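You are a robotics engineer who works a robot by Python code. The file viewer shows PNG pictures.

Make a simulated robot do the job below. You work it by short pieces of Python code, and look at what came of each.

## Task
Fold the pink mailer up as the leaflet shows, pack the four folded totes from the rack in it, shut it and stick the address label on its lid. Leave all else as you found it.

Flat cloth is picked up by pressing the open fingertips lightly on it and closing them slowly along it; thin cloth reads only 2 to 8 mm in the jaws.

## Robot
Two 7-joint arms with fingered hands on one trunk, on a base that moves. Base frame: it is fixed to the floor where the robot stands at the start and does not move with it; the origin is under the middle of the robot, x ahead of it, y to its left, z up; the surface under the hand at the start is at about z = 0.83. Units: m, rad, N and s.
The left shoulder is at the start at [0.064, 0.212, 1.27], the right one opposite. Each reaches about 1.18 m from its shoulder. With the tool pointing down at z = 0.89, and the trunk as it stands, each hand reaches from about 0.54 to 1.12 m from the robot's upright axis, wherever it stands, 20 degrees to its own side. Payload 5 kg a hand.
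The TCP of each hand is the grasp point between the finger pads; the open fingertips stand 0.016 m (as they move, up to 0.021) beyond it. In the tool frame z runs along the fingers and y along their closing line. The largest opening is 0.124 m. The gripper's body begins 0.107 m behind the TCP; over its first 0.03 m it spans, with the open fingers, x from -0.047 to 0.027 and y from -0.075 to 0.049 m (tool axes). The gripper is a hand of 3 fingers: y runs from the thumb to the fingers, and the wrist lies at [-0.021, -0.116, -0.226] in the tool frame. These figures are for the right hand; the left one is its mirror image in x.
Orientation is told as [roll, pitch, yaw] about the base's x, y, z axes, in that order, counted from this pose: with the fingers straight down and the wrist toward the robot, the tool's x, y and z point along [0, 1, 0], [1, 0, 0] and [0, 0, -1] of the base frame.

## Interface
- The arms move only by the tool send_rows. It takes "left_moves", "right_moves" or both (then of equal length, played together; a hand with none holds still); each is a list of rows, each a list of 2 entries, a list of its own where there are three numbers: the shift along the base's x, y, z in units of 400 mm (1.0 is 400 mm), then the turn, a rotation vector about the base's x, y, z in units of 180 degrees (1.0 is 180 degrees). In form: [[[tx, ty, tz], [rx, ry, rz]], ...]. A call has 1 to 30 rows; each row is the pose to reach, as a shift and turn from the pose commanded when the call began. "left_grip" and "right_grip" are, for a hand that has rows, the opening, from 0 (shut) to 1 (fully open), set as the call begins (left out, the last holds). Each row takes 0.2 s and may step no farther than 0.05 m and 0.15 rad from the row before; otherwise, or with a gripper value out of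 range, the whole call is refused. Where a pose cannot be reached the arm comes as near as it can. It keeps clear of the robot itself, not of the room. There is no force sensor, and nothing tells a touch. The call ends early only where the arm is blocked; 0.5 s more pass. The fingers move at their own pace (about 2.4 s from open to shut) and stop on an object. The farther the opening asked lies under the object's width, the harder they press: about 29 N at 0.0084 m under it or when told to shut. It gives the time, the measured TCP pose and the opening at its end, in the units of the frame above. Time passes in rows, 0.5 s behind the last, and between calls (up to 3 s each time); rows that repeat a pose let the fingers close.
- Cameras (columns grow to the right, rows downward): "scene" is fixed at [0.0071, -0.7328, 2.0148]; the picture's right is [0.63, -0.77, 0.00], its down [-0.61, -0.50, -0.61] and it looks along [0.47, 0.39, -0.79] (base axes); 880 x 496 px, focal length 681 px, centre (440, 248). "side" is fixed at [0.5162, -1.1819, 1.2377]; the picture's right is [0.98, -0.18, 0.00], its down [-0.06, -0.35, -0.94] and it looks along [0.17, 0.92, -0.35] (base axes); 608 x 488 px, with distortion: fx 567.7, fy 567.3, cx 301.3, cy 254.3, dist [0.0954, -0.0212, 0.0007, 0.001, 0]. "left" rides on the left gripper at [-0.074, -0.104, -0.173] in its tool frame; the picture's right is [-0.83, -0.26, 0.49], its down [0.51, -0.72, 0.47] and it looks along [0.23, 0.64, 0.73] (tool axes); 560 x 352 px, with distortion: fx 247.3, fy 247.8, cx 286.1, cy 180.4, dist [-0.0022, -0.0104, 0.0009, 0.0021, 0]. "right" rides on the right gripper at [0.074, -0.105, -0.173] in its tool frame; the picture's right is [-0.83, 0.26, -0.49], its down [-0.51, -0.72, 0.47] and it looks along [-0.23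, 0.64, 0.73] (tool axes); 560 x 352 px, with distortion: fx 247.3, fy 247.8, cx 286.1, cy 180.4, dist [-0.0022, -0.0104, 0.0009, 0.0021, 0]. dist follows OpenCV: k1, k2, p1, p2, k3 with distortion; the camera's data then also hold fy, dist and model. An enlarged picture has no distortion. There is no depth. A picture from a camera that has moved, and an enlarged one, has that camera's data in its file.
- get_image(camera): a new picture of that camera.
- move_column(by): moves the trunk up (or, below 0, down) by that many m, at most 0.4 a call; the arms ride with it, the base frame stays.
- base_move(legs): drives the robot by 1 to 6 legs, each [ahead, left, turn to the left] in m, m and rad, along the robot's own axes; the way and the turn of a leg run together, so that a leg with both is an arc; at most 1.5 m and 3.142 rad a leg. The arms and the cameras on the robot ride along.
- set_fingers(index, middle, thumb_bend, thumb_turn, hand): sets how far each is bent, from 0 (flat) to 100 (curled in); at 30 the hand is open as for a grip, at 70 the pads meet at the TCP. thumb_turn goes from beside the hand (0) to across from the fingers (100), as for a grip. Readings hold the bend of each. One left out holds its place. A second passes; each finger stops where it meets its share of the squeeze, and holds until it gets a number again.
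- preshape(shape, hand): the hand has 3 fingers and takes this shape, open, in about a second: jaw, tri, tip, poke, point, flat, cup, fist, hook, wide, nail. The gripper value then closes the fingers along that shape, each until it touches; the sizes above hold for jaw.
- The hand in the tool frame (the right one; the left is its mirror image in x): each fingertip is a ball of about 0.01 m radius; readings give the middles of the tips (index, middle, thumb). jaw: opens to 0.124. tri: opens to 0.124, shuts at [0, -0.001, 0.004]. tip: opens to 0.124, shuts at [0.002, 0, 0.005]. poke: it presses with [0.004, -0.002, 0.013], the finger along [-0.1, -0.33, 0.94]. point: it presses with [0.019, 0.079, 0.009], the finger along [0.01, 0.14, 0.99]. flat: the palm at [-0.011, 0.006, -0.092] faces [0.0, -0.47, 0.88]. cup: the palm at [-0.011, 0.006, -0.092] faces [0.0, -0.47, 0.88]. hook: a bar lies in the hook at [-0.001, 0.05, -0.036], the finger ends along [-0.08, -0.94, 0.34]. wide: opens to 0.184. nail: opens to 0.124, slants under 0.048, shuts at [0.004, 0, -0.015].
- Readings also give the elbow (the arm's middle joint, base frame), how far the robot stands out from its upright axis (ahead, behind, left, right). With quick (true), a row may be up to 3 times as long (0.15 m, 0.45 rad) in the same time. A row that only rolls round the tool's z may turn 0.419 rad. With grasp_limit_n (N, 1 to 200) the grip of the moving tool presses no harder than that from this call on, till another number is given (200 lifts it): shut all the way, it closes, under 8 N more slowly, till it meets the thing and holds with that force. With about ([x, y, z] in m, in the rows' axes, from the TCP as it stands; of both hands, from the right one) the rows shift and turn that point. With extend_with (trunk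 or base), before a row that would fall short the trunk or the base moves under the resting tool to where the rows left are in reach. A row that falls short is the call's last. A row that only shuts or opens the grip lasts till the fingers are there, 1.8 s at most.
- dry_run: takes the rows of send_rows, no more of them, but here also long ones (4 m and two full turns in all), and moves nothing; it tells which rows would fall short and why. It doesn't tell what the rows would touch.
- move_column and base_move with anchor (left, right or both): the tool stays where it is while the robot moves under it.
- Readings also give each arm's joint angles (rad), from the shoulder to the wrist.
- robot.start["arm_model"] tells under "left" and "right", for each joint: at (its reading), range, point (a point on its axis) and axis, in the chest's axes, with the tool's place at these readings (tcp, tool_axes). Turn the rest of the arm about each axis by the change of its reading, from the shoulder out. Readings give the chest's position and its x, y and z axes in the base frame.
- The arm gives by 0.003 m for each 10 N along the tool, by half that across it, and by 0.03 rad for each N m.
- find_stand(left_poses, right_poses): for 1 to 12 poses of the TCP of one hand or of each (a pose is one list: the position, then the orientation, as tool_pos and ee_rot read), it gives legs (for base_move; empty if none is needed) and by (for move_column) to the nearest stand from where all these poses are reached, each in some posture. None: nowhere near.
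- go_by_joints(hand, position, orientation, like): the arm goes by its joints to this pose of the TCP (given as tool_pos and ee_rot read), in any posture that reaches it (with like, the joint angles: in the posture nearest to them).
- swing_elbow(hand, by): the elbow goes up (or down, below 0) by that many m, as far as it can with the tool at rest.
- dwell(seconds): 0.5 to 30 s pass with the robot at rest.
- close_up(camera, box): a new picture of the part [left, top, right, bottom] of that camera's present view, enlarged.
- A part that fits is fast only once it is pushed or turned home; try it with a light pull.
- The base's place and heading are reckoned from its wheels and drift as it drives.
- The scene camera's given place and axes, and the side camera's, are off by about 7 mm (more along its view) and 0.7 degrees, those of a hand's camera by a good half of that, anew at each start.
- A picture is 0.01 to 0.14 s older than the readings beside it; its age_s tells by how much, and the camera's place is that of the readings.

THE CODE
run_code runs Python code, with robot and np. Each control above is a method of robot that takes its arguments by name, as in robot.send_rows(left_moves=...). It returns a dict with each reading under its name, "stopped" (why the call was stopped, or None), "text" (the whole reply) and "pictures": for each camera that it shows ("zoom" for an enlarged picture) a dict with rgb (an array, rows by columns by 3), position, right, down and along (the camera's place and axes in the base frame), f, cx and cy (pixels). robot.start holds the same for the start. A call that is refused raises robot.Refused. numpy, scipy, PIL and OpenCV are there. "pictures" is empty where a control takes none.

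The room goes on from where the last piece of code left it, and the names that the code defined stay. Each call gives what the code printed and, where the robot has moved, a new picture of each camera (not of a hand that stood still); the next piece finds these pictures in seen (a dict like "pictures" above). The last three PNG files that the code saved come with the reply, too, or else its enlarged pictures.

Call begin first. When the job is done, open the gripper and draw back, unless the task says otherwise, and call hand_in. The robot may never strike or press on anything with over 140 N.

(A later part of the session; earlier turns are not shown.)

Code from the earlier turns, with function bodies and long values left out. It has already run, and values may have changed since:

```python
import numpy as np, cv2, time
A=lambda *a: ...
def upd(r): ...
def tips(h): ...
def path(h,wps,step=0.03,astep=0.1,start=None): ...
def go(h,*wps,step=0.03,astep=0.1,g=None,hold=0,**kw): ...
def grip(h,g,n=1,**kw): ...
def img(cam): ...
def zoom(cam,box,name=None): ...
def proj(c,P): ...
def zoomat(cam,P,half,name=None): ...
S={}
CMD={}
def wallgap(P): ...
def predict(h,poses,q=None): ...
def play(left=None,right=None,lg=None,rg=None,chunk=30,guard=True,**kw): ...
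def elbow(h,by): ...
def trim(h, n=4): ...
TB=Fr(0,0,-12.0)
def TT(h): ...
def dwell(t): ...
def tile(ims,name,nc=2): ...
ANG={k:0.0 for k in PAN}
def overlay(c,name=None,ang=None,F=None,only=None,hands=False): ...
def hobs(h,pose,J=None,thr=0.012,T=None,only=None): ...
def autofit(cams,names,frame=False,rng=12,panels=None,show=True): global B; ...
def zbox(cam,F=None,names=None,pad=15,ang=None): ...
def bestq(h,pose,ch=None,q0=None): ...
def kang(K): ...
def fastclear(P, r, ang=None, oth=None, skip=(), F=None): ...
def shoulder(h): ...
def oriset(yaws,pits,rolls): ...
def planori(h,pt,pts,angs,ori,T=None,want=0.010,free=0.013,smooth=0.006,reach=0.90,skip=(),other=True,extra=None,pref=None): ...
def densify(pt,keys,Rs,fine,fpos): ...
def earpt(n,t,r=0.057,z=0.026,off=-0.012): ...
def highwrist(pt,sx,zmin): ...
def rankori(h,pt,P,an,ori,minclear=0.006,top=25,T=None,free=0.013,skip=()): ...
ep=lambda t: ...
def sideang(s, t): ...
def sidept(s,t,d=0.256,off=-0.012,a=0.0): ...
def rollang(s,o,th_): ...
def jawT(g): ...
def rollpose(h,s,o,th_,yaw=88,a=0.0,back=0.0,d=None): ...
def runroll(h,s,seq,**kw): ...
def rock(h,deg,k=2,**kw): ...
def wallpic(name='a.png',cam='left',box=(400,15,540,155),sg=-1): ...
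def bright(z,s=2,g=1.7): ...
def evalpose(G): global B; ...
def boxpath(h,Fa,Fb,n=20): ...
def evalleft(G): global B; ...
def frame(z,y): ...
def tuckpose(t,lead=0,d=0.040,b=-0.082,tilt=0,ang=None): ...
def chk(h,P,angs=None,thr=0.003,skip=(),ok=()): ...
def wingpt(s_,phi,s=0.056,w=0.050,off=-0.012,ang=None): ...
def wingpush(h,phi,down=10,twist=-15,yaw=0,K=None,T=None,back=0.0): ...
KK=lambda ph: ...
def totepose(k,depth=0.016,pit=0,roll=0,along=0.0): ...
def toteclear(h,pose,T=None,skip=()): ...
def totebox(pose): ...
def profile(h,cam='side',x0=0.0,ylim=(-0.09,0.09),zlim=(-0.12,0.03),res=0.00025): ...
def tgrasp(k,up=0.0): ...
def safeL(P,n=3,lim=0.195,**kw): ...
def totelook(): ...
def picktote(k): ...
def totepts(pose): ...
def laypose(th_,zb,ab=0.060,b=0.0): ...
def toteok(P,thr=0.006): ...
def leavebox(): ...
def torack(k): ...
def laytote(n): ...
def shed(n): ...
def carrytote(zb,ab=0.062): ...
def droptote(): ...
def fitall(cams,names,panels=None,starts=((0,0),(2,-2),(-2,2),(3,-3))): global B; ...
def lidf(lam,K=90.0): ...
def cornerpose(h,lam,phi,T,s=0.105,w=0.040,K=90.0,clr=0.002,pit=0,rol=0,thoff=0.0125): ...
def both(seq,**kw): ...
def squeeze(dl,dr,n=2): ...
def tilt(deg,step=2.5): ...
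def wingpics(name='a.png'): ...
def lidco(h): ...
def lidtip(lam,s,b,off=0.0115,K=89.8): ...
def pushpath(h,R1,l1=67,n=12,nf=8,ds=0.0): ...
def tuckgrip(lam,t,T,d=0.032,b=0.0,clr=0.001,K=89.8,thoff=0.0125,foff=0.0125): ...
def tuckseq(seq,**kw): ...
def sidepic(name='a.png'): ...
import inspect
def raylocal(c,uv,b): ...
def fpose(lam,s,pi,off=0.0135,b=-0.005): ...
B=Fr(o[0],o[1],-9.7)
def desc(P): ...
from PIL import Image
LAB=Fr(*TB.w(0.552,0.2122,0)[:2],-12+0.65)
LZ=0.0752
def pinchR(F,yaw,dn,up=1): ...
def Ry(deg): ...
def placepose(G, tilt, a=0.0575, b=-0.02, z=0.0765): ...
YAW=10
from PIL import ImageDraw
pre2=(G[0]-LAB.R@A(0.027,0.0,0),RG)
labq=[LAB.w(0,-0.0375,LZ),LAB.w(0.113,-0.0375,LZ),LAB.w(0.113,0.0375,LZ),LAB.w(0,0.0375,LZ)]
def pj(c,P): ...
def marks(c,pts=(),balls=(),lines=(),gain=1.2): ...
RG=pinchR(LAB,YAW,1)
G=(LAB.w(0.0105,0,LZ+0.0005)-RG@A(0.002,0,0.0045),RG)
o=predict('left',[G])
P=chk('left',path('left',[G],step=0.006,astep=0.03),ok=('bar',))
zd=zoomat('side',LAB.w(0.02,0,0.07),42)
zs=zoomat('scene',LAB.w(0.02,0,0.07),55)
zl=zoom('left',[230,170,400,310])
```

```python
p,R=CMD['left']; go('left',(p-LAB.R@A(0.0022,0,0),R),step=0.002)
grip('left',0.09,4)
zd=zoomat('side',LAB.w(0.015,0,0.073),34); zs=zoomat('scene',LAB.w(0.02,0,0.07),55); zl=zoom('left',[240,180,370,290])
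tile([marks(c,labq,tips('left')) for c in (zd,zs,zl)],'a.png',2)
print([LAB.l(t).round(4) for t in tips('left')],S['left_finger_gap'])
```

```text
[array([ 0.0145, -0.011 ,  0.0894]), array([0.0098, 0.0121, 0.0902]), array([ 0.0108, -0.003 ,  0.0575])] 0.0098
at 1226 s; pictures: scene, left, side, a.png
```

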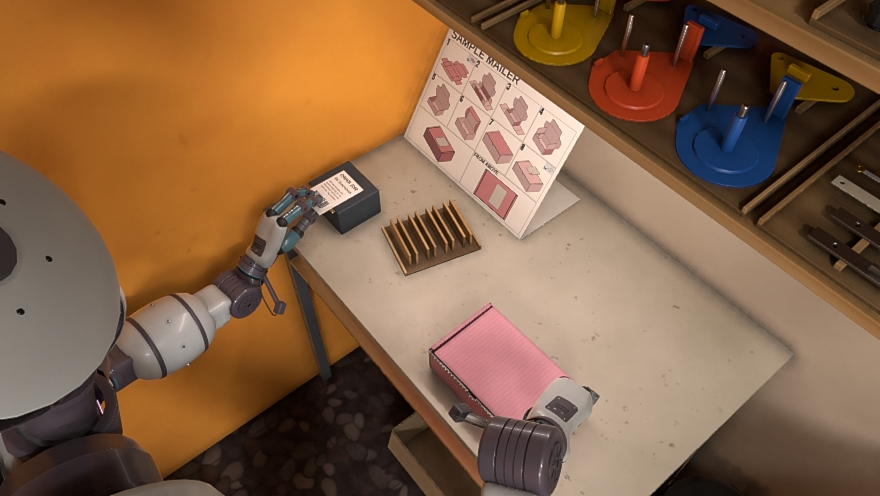

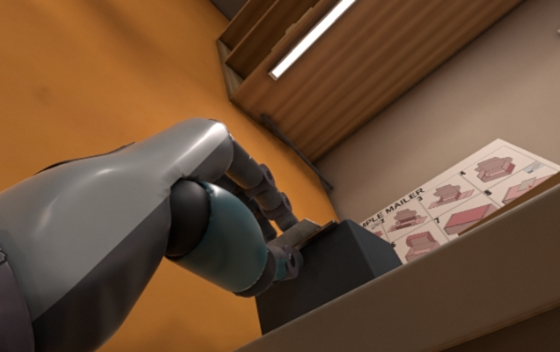

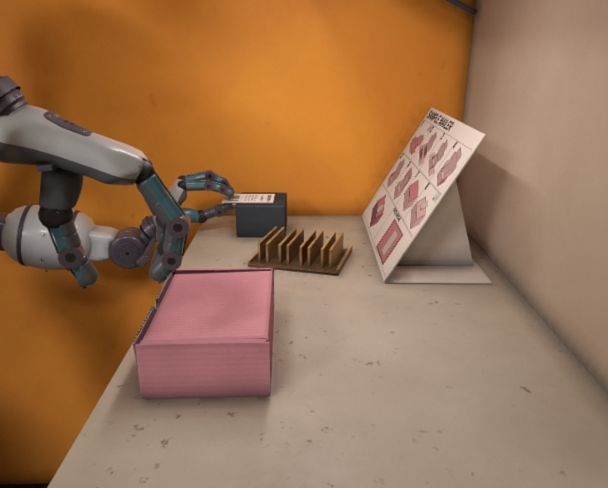

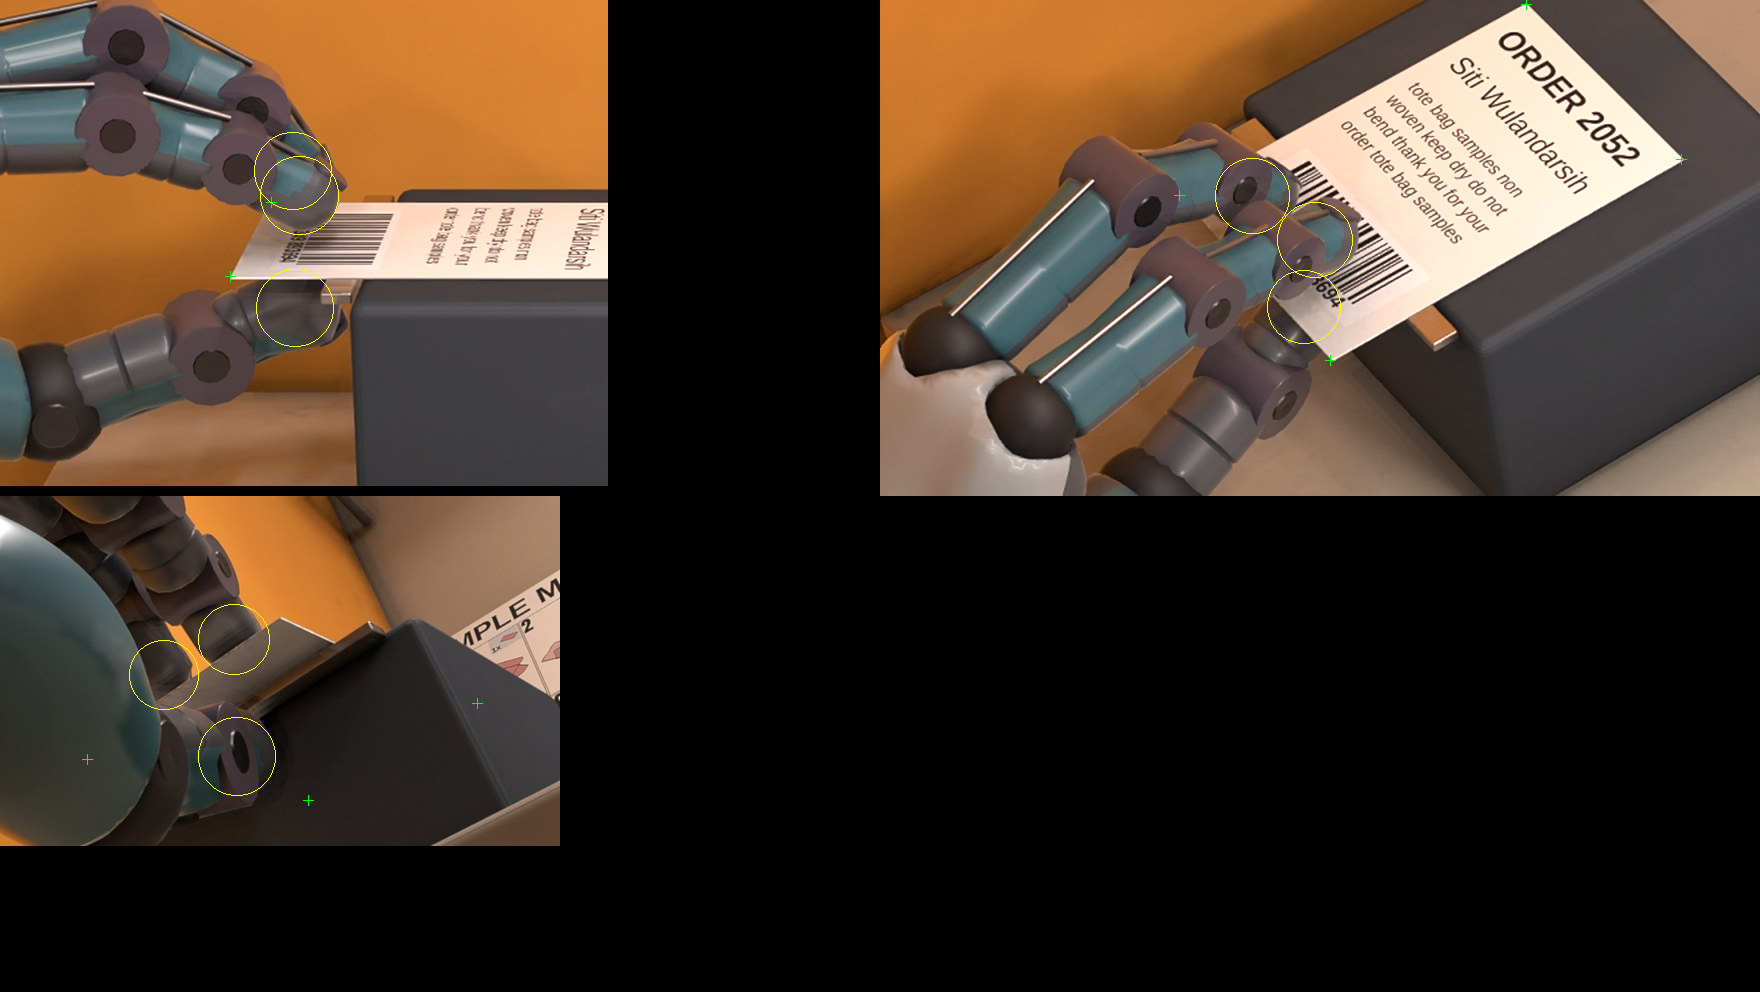

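```python
p,R=CMD['left']; go('left',(p+A(0,0,0.0015),R),step=0.002)
grip('left',0.0,6,grasp_limit_n=8)
zd=zoomat('side',LAB.w(0.03,0,0.073),44); zs=zoomat('scene',LAB.w(0.03,0,0.07),55); zl=zoom('left',[240,180,370,290])
tile([marks(c,labq) for c in (zd,zs,zl)],'a.png',2)
print([LAB.l(t).round(4) for t in tips('left')],S['left_finger_gap'],TT('left').round(4).tolist())
```

```text
[array([ 0.0126, -0.0105,  0.0834]), array([0.0074, 0.0118, 0.0856]), array([ 0.009 , -0.0028,  0.0679])] 0.0002 [[-0.0081, 0.0067, 0.0053], [0.0148, 0.0088, 0.0041], [0.0001, -0.0089, 0.0033]]
at 1228 s; pictures: scene, left, side, a.png
```

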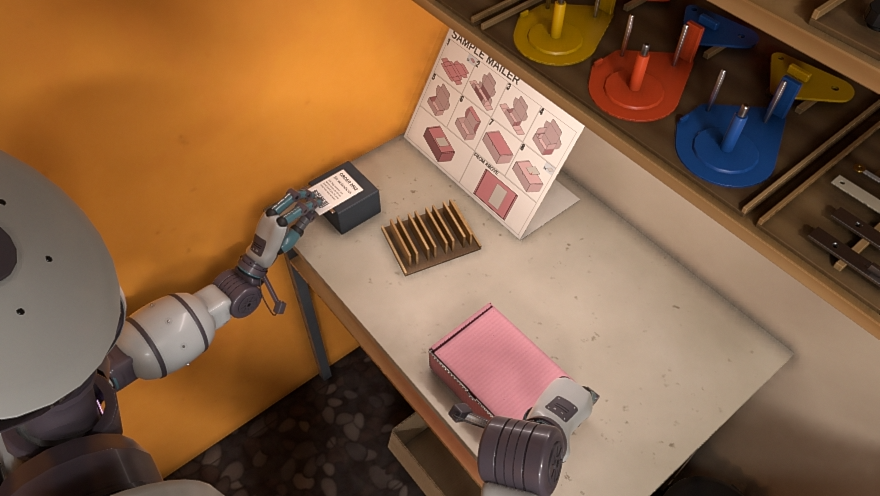

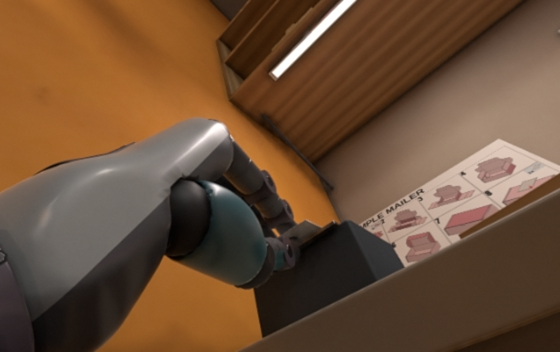

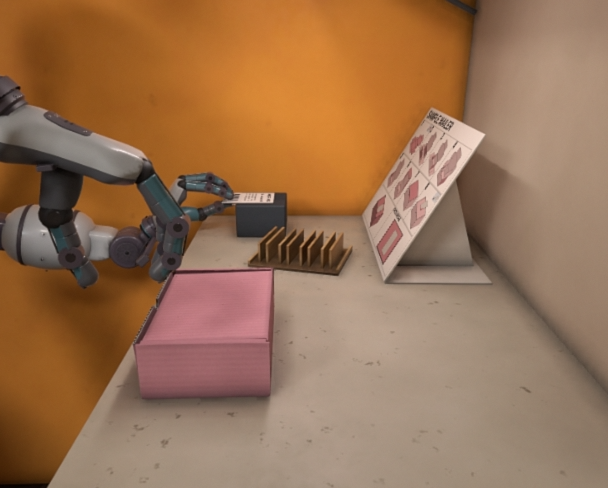

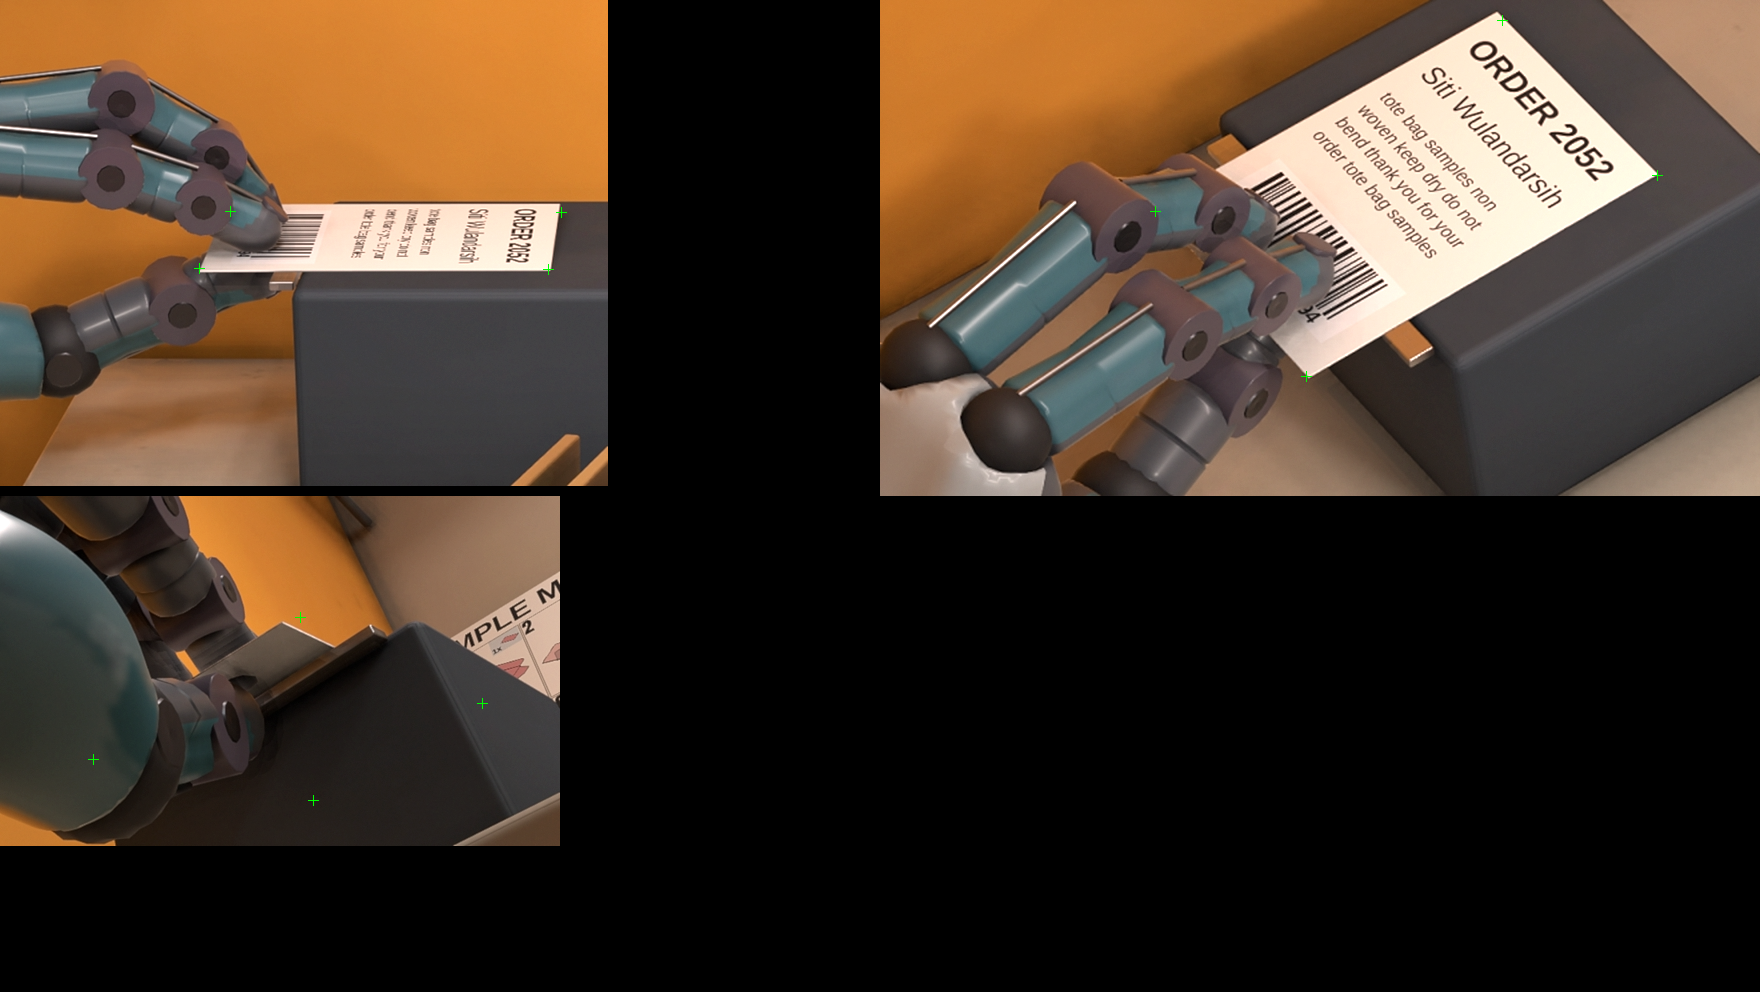

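```python
p,R=CMD['left']; go('left',(p+A(0,0,0.008)-LAB.R@A(0.003,0,0),R),step=0.002)
zd=zoomat('side',LAB.w(0.05,0,0.073),44); zs=zoomat('scene',LAB.w(0.05,0,0.07),62); zl=zoom('left',[240,180,370,290])
tile([marks(c,labq) for c in (zd,zs,zl)],'a.png',2)
print([LAB.l(t).round(4) for t in tips('left')],S['left_finger_gap'],TT('left').round(4).tolist())
```

```text
[array([ 0.0092, -0.0094,  0.0918]), array([0.0041, 0.0129, 0.094 ]), array([ 0.0055, -0.0017,  0.0763])] 0.0002 [[-0.0081, 0.0067, 0.0053], [0.0148, 0.0088, 0.0041], [0.0001, -0.0089, 0.0033]]
at 1229 s; pictures: scene, left, side, a.png
```

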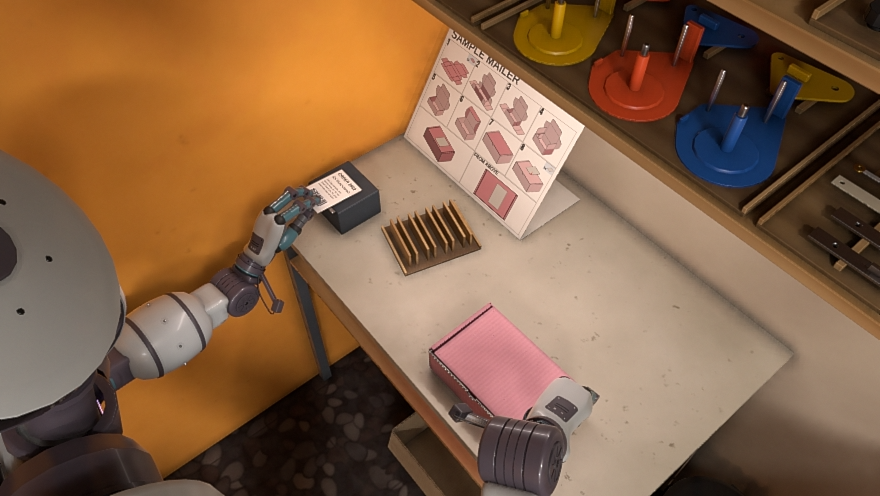

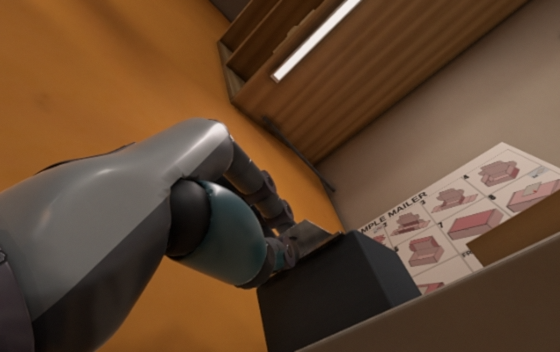

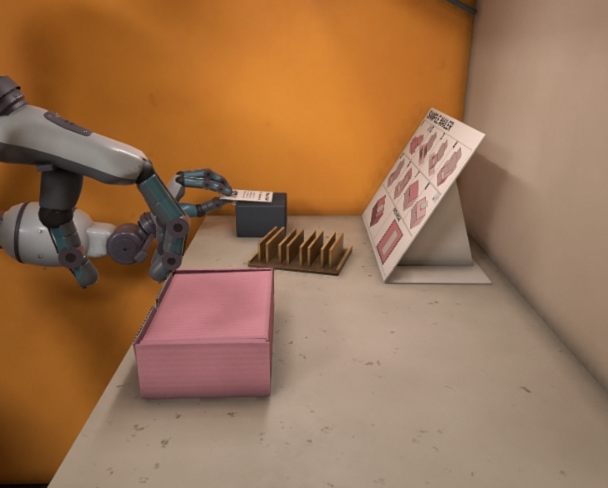

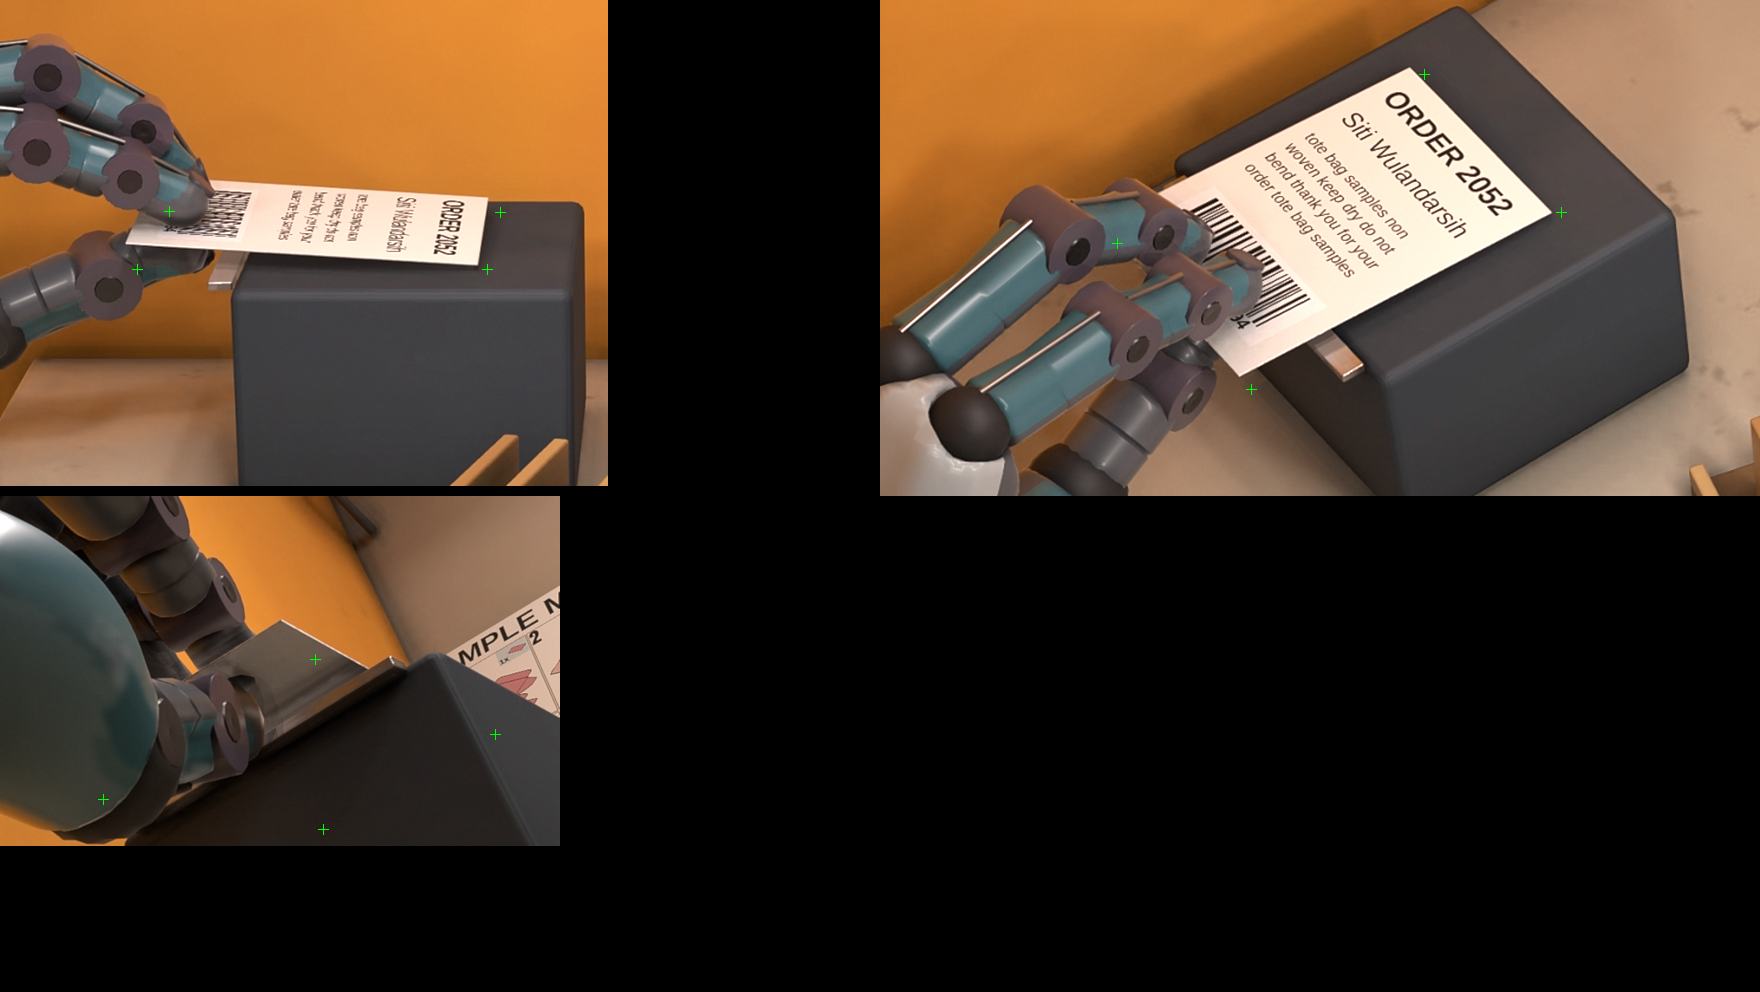

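```python
p,R=CMD['left']; go('left',(p+A(0,0,0.025),R),step=0.004); dwell(1)
zd=zoomat('side',LAB.w(0.05,0,0.095),44); zs=zoomat('scene',LAB.w(0.05,0,0.095),62); zl=zoom('left',[240,180,400,310])
tile([marks(c) for c in (zd,zs,zl)],'a.png',2)
print([LAB.l(t).round(4) for t in tips('left')],S['left_finger_gap'],TT('left').round(4).tolist())
```

```text
[array([ 0.0091, -0.0093,  0.1181]), array([0.0039, 0.013 , 0.1203]), array([ 0.0054, -0.0016,  0.1026])] 0.0002 [[-0.0081, 0.0067, 0.0053], [0.0148, 0.0088, 0.0041], [0.0001, -0.0089, 0.0033]]
at 1232 s; pictures: scene, left, side, a.png
```

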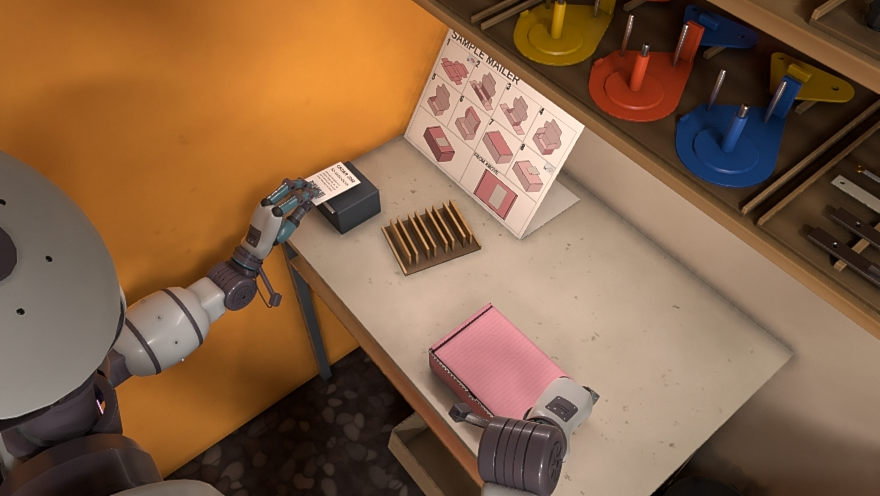

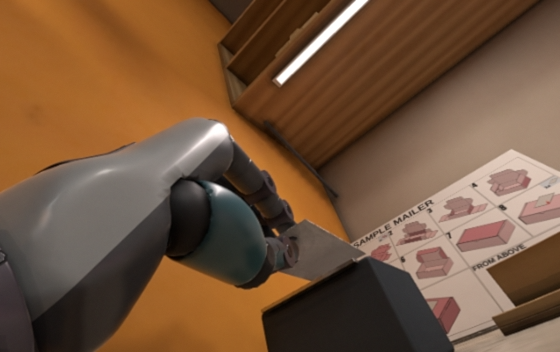

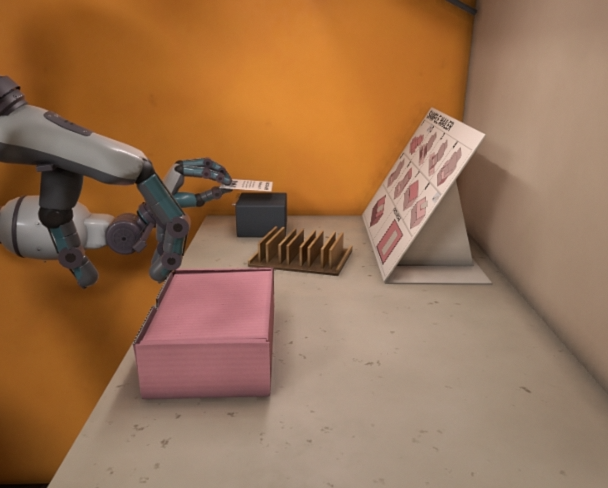

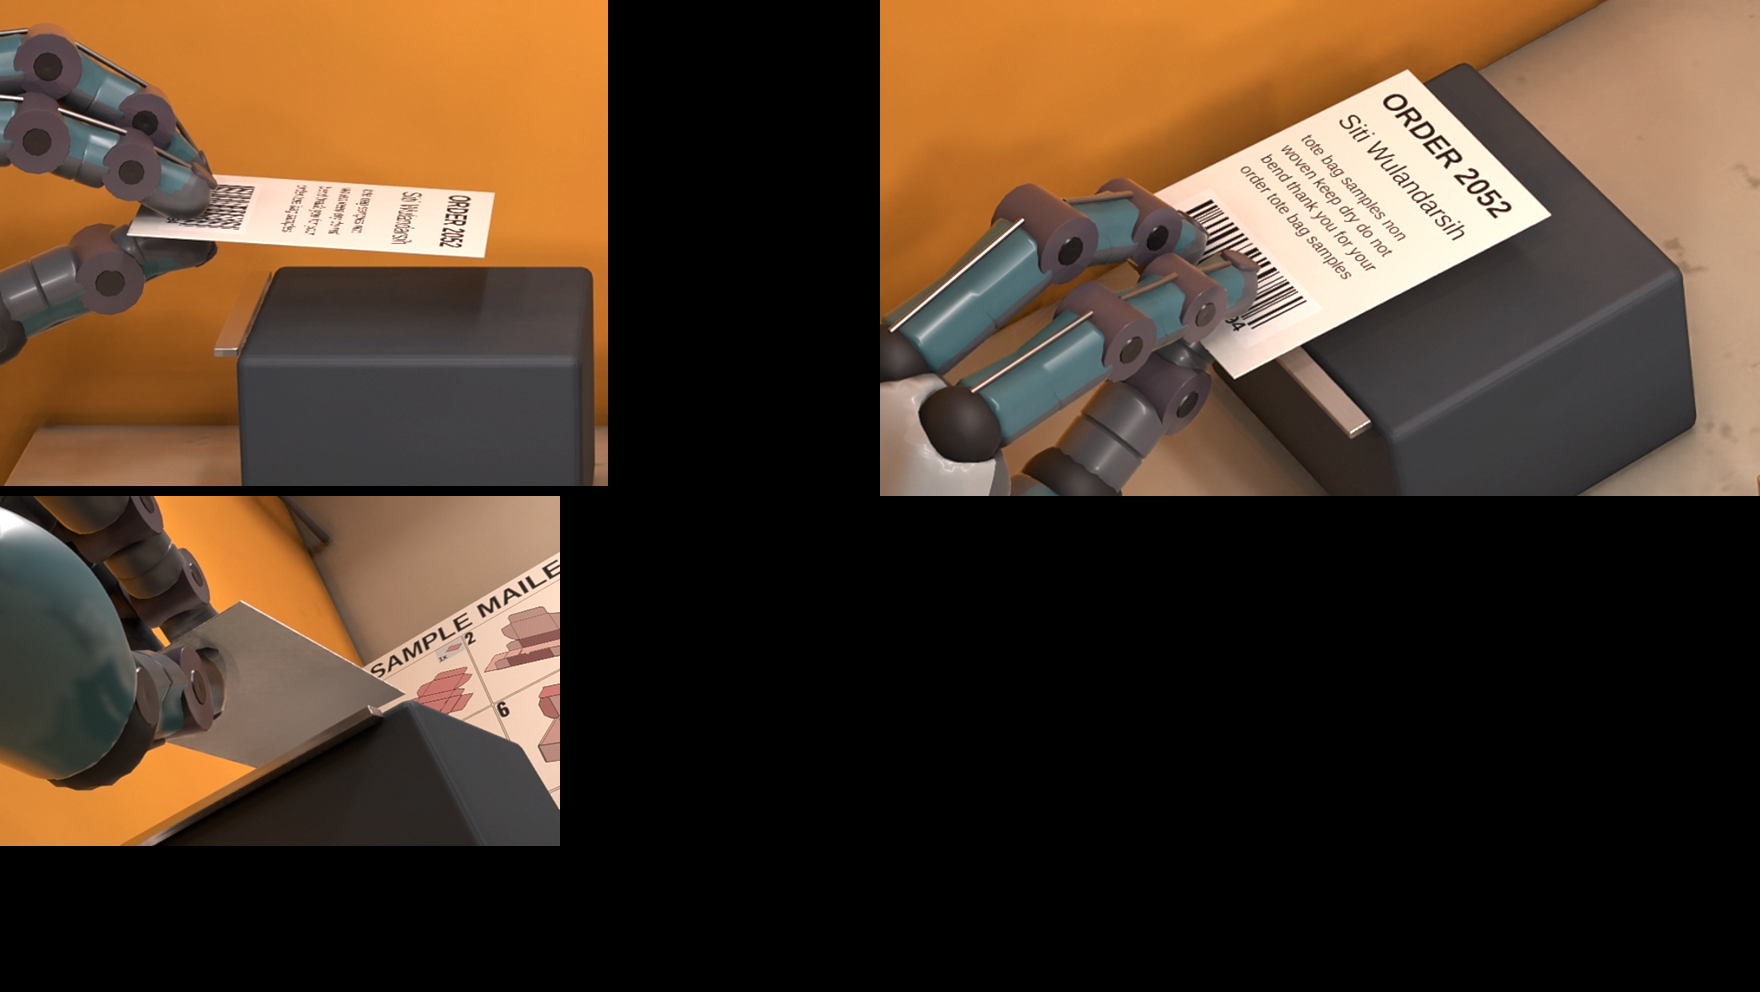

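```python
LQ=np.array([[0,-0.0375,0],[0.113,-0.0375,0],[0.113,0.0375,0],[0,0.0375,0]])  # NR FR FL NL
from scipy.optimize import least_squares
from scipy.spatial.transform import Rotation as Rot
def fitlabel(obs,init):
    p0,R0=init
    def f(x):
        R=Rot.from_rotvec(x[3:]).as_matrix()@R0; r=[]
        for c,i,uv in obs: r+=list(np.array(pj(c,p0+x[:3]+R@LQ[i]))-uv)
        return r
    s=least_squares(f,np.zeros(6)); print('res',np.round(s.fun,1))
    return p0+s.x[:3],Rot.from_rotvec(s.x[3:]).as_matrix()@R0
def eul(F,R): return Rot.from_matrix(F.R.T@R).as_euler('ZYX',degrees=True).round(2)
Lp=fitlabel([(zd,0,(127,235)),(zd,1,(485,257)),(zd,2,(494,193)),(zs,0,(356,378)),(zs,1,(671,215)),(zs,2,(528,69))],(LAB.w(0,0,0.11),LAB.R))
print(LAB.l(Lp[0]).round(4),eul(LAB,Lp[1]))
p,R=CMD['left']; LT=(R.T@(Lp[0]-p),R.T@Lp[1]); print(LT[0].round(4),LT[1].round(3))
z2=zbox('side',names=['F','K','oR','lid']); zs2=zbox('scene',names=['F','K','oR','oL','lid']); zr=img('right')
ANG.update(F=86.5,K=90,lid=92,tuck=90)
autofit([z2,zs2],['F','K'],frame=True,rng=0,panels=['F','oR','K','oL'])
tile([overlay(z2,only=['F','K','oR','oL','lid']),overlay(zs2,only=['F','K','oR','oL','lid']),overlay(zr,only=['F','K','oR','oL','lid'])],'a.png',2)
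```

```text
res [ 1.7 -1.2 -0.  -0.1  1.2 -0.7 -0.6  1.7 -0.6  0.1 -0.4  1. ]
[-0.0034 -0.0007  0.1102] [0.98 3.93 2.79]
[ 0.0036 -0.0007 -0.005 ] [[-0.159  0.986 -0.055]
 [-0.054  0.047  0.997]
 [ 0.986  0.162  0.046]]
{'F': 86.5, 'K': 89.0} Fr(0.5382,-0.4557,-9.45) uv [ 0.6212 -0.3338]
at 1232 s; pictures: a.png
```

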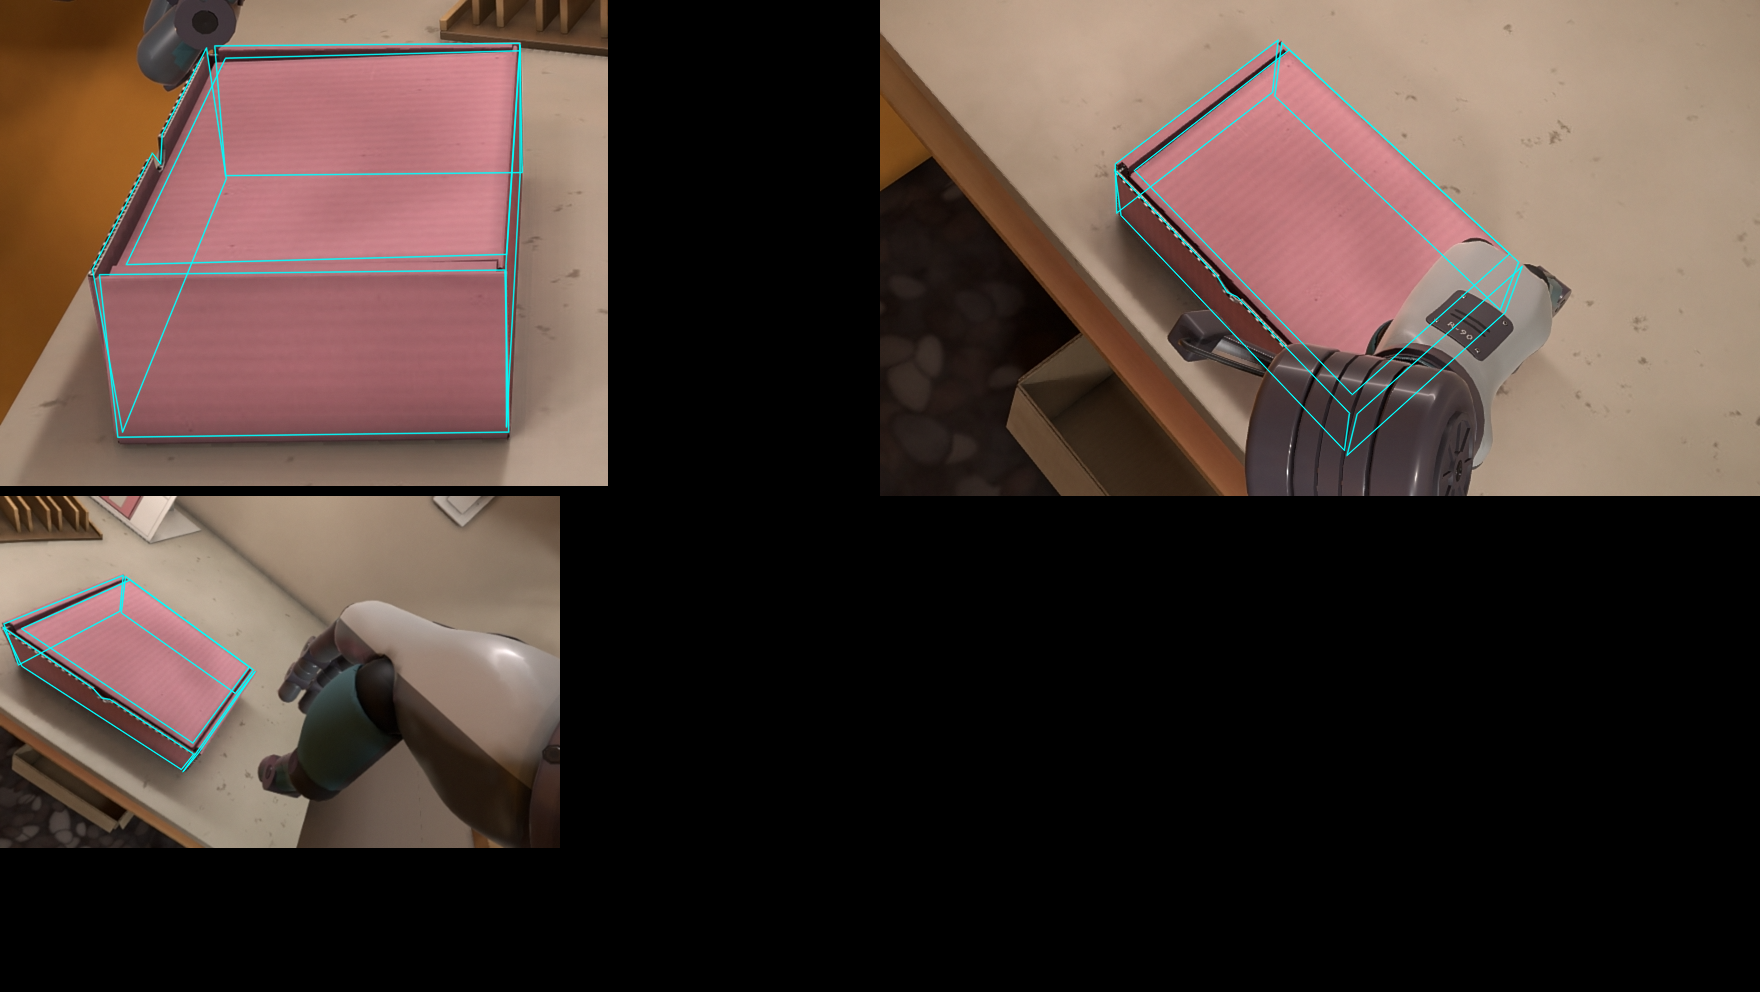

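```python
def labgoal(tilt,a=0.0565,b=-0.0196,z=0.0755,yaw=0,roll=0):
    Q=B.R@Rot.from_euler('ZYX',[yaw,tilt,roll],degrees=True).as_matrix(); pl=B.w(a,b,z)-Q@A(0.113,0,0)
    R=Q@LT[1].T; return (pl-R@LT[0],R)
hov=labgoal(17,z=0.0755+0.018)
p,R=CMD['left']
W=[(p+A(0,0,0.03)-TB.R@A(0,0.03,0),R),(TB.w(0.57,-0.05,0.15),R),(hov[0]+A(0,0,0.03)+TB.R@A(0,0.1,0),hov[1]),(hov[0]+A(0,0,0.02),hov[1]),hov]
PL=path('left',W,step=0.02,astep=0.06); o=predict('left',PL)
for i in list(range(0,len(PL),4))+[len(PL)-1]: print(i,o[i][0].round(2).tolist(),round(float(o[i][1]),3),round(float(o[i][2]),2),TB.l(o[i][3][3]).round(2),round(wallgap(o[i][3][3]),2),TB.l(o[i][3][5]).round(2))
TO=jawT(1.0); print(TO)
for yaw in (60,75,90):
    Rr=B.RD(0,-20,yaw); pin=(B.w(0.046,-0.0196,0.090)-Rr@TO[0],Rr); r=bestq('right',pin); print(yaw,r[0].round(2),round(r[1],2),TB.l(r[4]).round(2),[B.l(pin[0]+Rr@t).round(3).tolist() for t in TO])
```

```text
0 [-0.15, 0.29, 0.3, 1.82, 0.42, 0.72, -0.06] 0.0 0.69 [-0.1   0.1   0.08] 0.24 [0.33 0.18 0.01]
4 [-0.15, 0.21, 0.25, 1.92, 0.4, 0.65, -0.14] 0.0 0.59 [-0.11  0.06  0.07] 0.28 [0.33 0.12 0.03]
8 [-0.13, 0.11, 0.17, 1.97, 0.35, 0.63, -0.23] 0.0 0.51 [-0.11  0.01  0.06] 0.33 [0.33 0.04 0.03]
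12 [-0.11, 0.01, 0.07, 1.99, 0.29, 0.62, -0.32] 0.0 0.41 [-0.1  -0.04  0.05] 0.38 [ 0.34 -0.03  0.04]
16 [-0.11, -0.1, -0.02, 2.01, 0.24, 0.56, -0.42] 0.0 0.3 [-0.1  -0.1   0.06] 0.44 [ 0.34 -0.11  0.05]
20 [-0.12, -0.25, -0.1, 2.03, 0.19, 0.48, -0.53] 0.0 0.15 [-0.11 -0.17  0.07] 0.51 [ 0.33 -0.19  0.07]
24 [-0.14, -0.4, -0.18, 2.02, 0.14, 0.43, -0.63] 0.0 0.0 [-0.11 -0.24  0.1 ] 0.58 [ 0.33 -0.27  0.09]
28 [-0.13, -0.4, -0.29, 1.93, 0.26, 0.5, -0.84] 0.019 0.0 [-0.11 -0.24  0.1 ] 0.59 [ 0.33 -0.33  0.09]
32 [-0.09, -0.4, -0.37, 1.81, 0.38, 0.62, -0.98] 0.003 0.0 [-0.09 -0.25  0.09] 0.59 [ 0.33 -0.39  0.07]
32 [-0.09, -0.4, -0.37, 1.81, 0.38, 0.62, -0.98] 0.003 0.0 [-0.09 -0.25  0.09] 0.59 [ 0.33 -0.39  0.07]
[[ 0.008   0.0715  0.005 ]
 [-0.016   0.0715  0.005 ]
 [ 0.     -0.0735  0.0035]]
60 [ 0.57  0.49 -0.27  1.8   1.27 -1.2  -0.79] 0.72 [ 0.17 -0.7   0.11] [[0.046, -0.02, 0.09], [0.067, -0.032, 0.09], [-0.015, -0.142, 0.042]]
75 [ 0.86  0.71 -0.69  1.61  1.71 -1.08 -1.05] 0.91 [ 0.24 -0.78  0.21] [[0.046, -0.02, 0.09], [0.069, -0.026, 0.09], [0.018, -0.154, 0.042]]
90 [ 1.15  0.72 -1.04  1.39  2.04 -1.16 -1.36] 0.82 [ 0.31 -0.79  0.28] [[0.046, -0.02, 0.09], [0.07, -0.02, 0.09], [0.054, -0.156, 0.042]]
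at 1232 s; pictures: none, as the robot has not moved
```

```python
RPIN=B.RD(0,-20,75)
wait=(B.w(0.09,-0.16,0.19),RPIN)
PR=chk('right',path('right',[(B.w(0.02,-0.19,0.20),B.RD(0,-12,45)),wait],step=0.025)); play(right=PR,rg=1.0)
PL=chk('left',path('left',W[:2],step=0.02,astep=0.06)); safeL(PL,n=5)
print(S['left_joint angles'],TB.l(S['left_elbow']).round(3),S['right_joint angles'],TB.l(S['right_elbow']).round(3))
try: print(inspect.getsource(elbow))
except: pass
```

```text
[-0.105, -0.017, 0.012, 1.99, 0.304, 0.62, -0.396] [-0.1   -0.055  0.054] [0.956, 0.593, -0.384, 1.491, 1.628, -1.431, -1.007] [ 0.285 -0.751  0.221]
at 1240 s; pictures: scene, right, left, side
```

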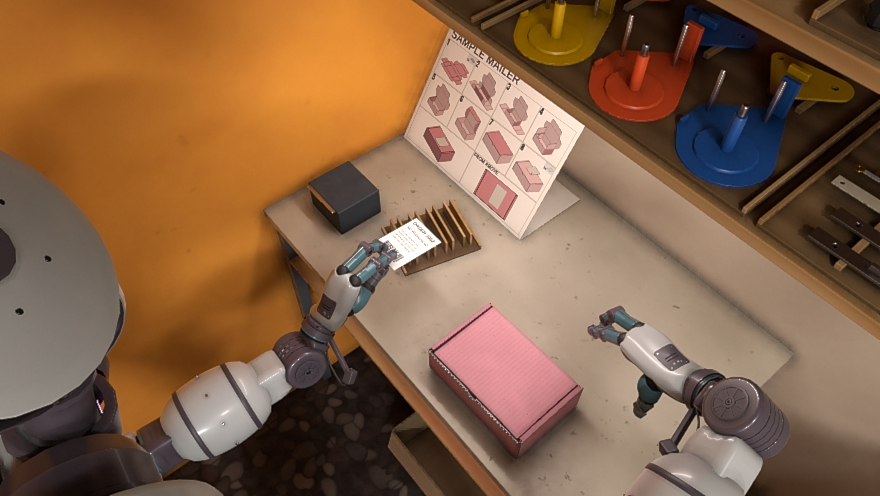

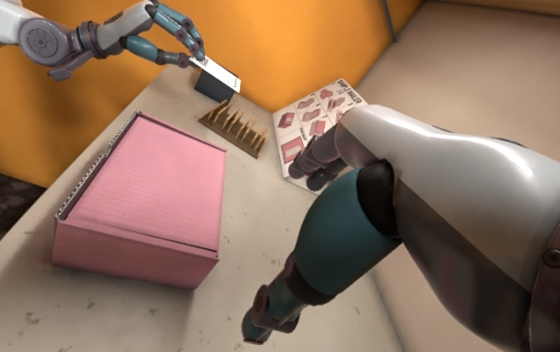

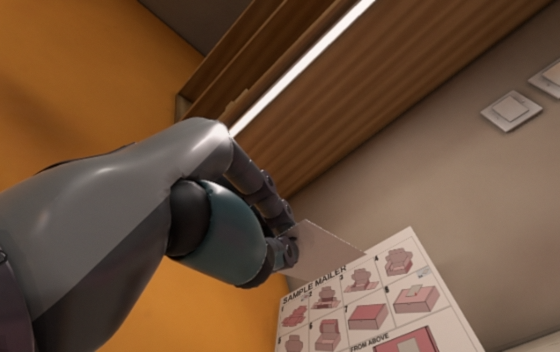

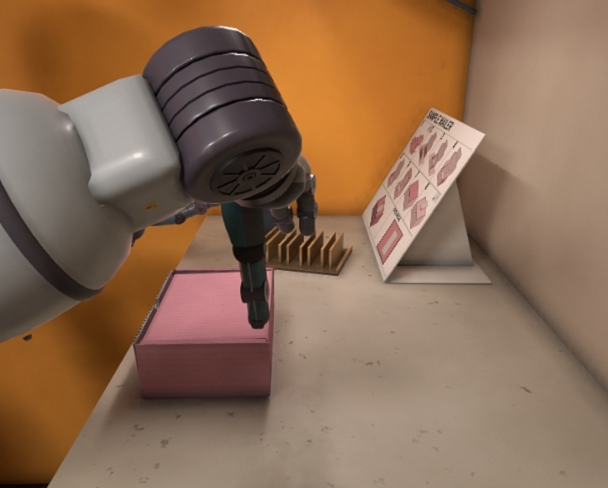

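```python
upd(robot.swing_elbow(hand='left',by=0.015))
print(S['left_joint angles'],TB.l(S['left_elbow']).round(3),S['stopped'])
PL=path('left',W[2:],step=0.02,astep=0.06); o=predict('left',PL)
for i in list(range(0,len(PL),4))+[len(PL)-1]: print(i,o[i][0].round(2).tolist(),round(float(o[i][1]),3),round(float(o[i][2]),2),TB.l(o[i][3][3]).round(2),round(wallgap(o[i][3][3]),2),TB.l(o[i][3][5]).round(2))
```

```text
[-0.079, 0.258, -0.192, 1.991, 0.78, 0.773, -0.792] [-0.077  0.067  0.06 ] None
0 [-0.08, 0.22, -0.21, 2.01, 0.78, 0.74, -0.83] 0.0 0.51 [-0.08  0.05  0.06] 0.29 [ 0.34 -0.09  0.04]
4 [-0.07, 0.06, -0.27, 2.03, 0.78, 0.64, -0.99] 0.0 0.46 [-0.08 -0.03  0.05] 0.37 [ 0.34 -0.17  0.06]
8 [-0.07, -0.11, -0.33, 2.03, 0.77, 0.56, -1.14] 0.0 0.29 [-0.09 -0.11  0.05] 0.46 [ 0.33 -0.25  0.09]
12 [-0.06, -0.23, -0.4, 1.96, 0.74, 0.58, -1.22] 0.0 0.17 [-0.08 -0.17  0.06] 0.51 [ 0.33 -0.32  0.1 ]
16 [-0.03, -0.29, -0.48, 1.85, 0.68, 0.66, -1.24] 0.0 0.11 [-0.07 -0.2   0.07] 0.54 [ 0.33 -0.39  0.09]
17 [-0.02, -0.27, -0.48, 1.81, 0.68, 0.7, -1.21] 0.0 0.13 [-0.07 -0.19  0.06] 0.54 [ 0.33 -0.39  0.07]
at 1243 s; pictures: scene, left, side
```

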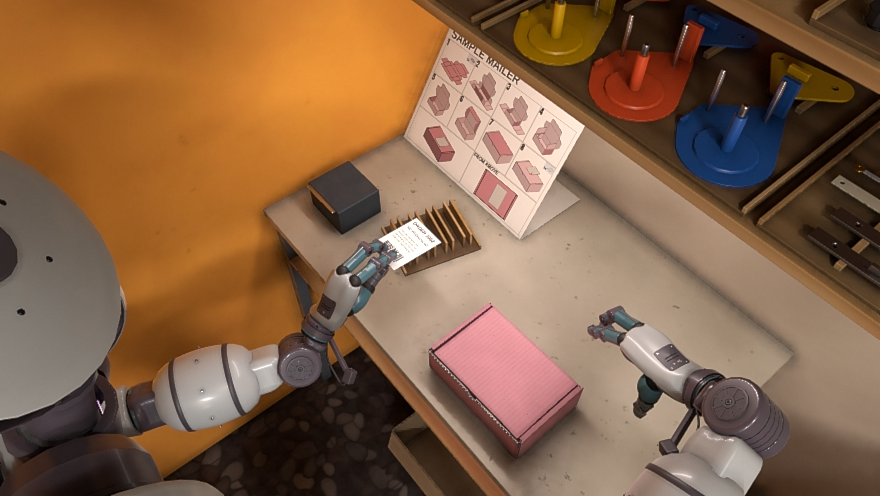

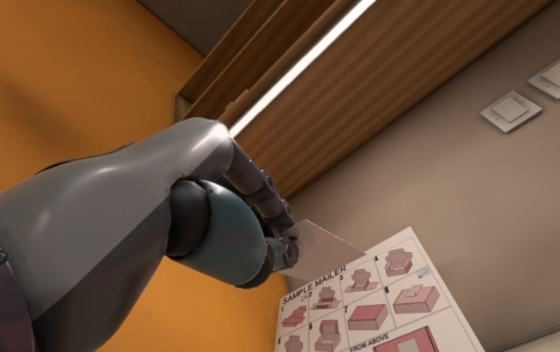

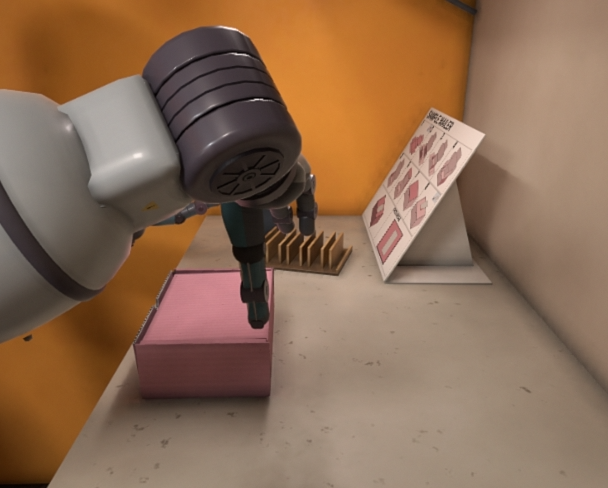

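```python
chk('left',PL)
for i in range(0,len(PL),3):
    play(left=PL[i:i+3])
    if i+3<len(PL) and S['left_joint angles'][1]<0.25 and wallgap(S['left_elbow'])>0.30:
        upd(robot.swing_elbow(hand='left',by=0.012))
    print(S['left_joint angles'],TB.l(S['left_elbow']).round(3),round(wallgap(S['left_elbow']),2))
trim('left',2)
```

```text
[-0.009, 0.328, -0.393, 2.014, 1.025, 0.86, -1.089] [-0.043  0.092  0.063] 0.25
[0.068, 0.328, -0.548, 2.03, 1.185, 0.923, -1.304] [-0.011  0.082  0.055] 0.26
[0.173, 0.318, -0.71, 2.021, 1.326, 1.031, -1.491] [0.03  0.075 0.049] 0.27
[0.304, 0.309, -0.887, 1.981, 1.438, 1.176, -1.609] [0.087 0.063 0.046] 0.28
[0.412, 0.269, -1.021, 1.906, 1.468, 1.293, -1.641] [0.134 0.039 0.051] 0.3
[0.424, 0.208, -1.049, 1.806, 1.429, 1.316, -1.6] [0.137 0.01  0.046] 0.33
trim left [ 0.6  0.1 -0. ] [ 0.1  -0.02 -0.1 ]
at 1258 s; pictures: scene, left, side
```

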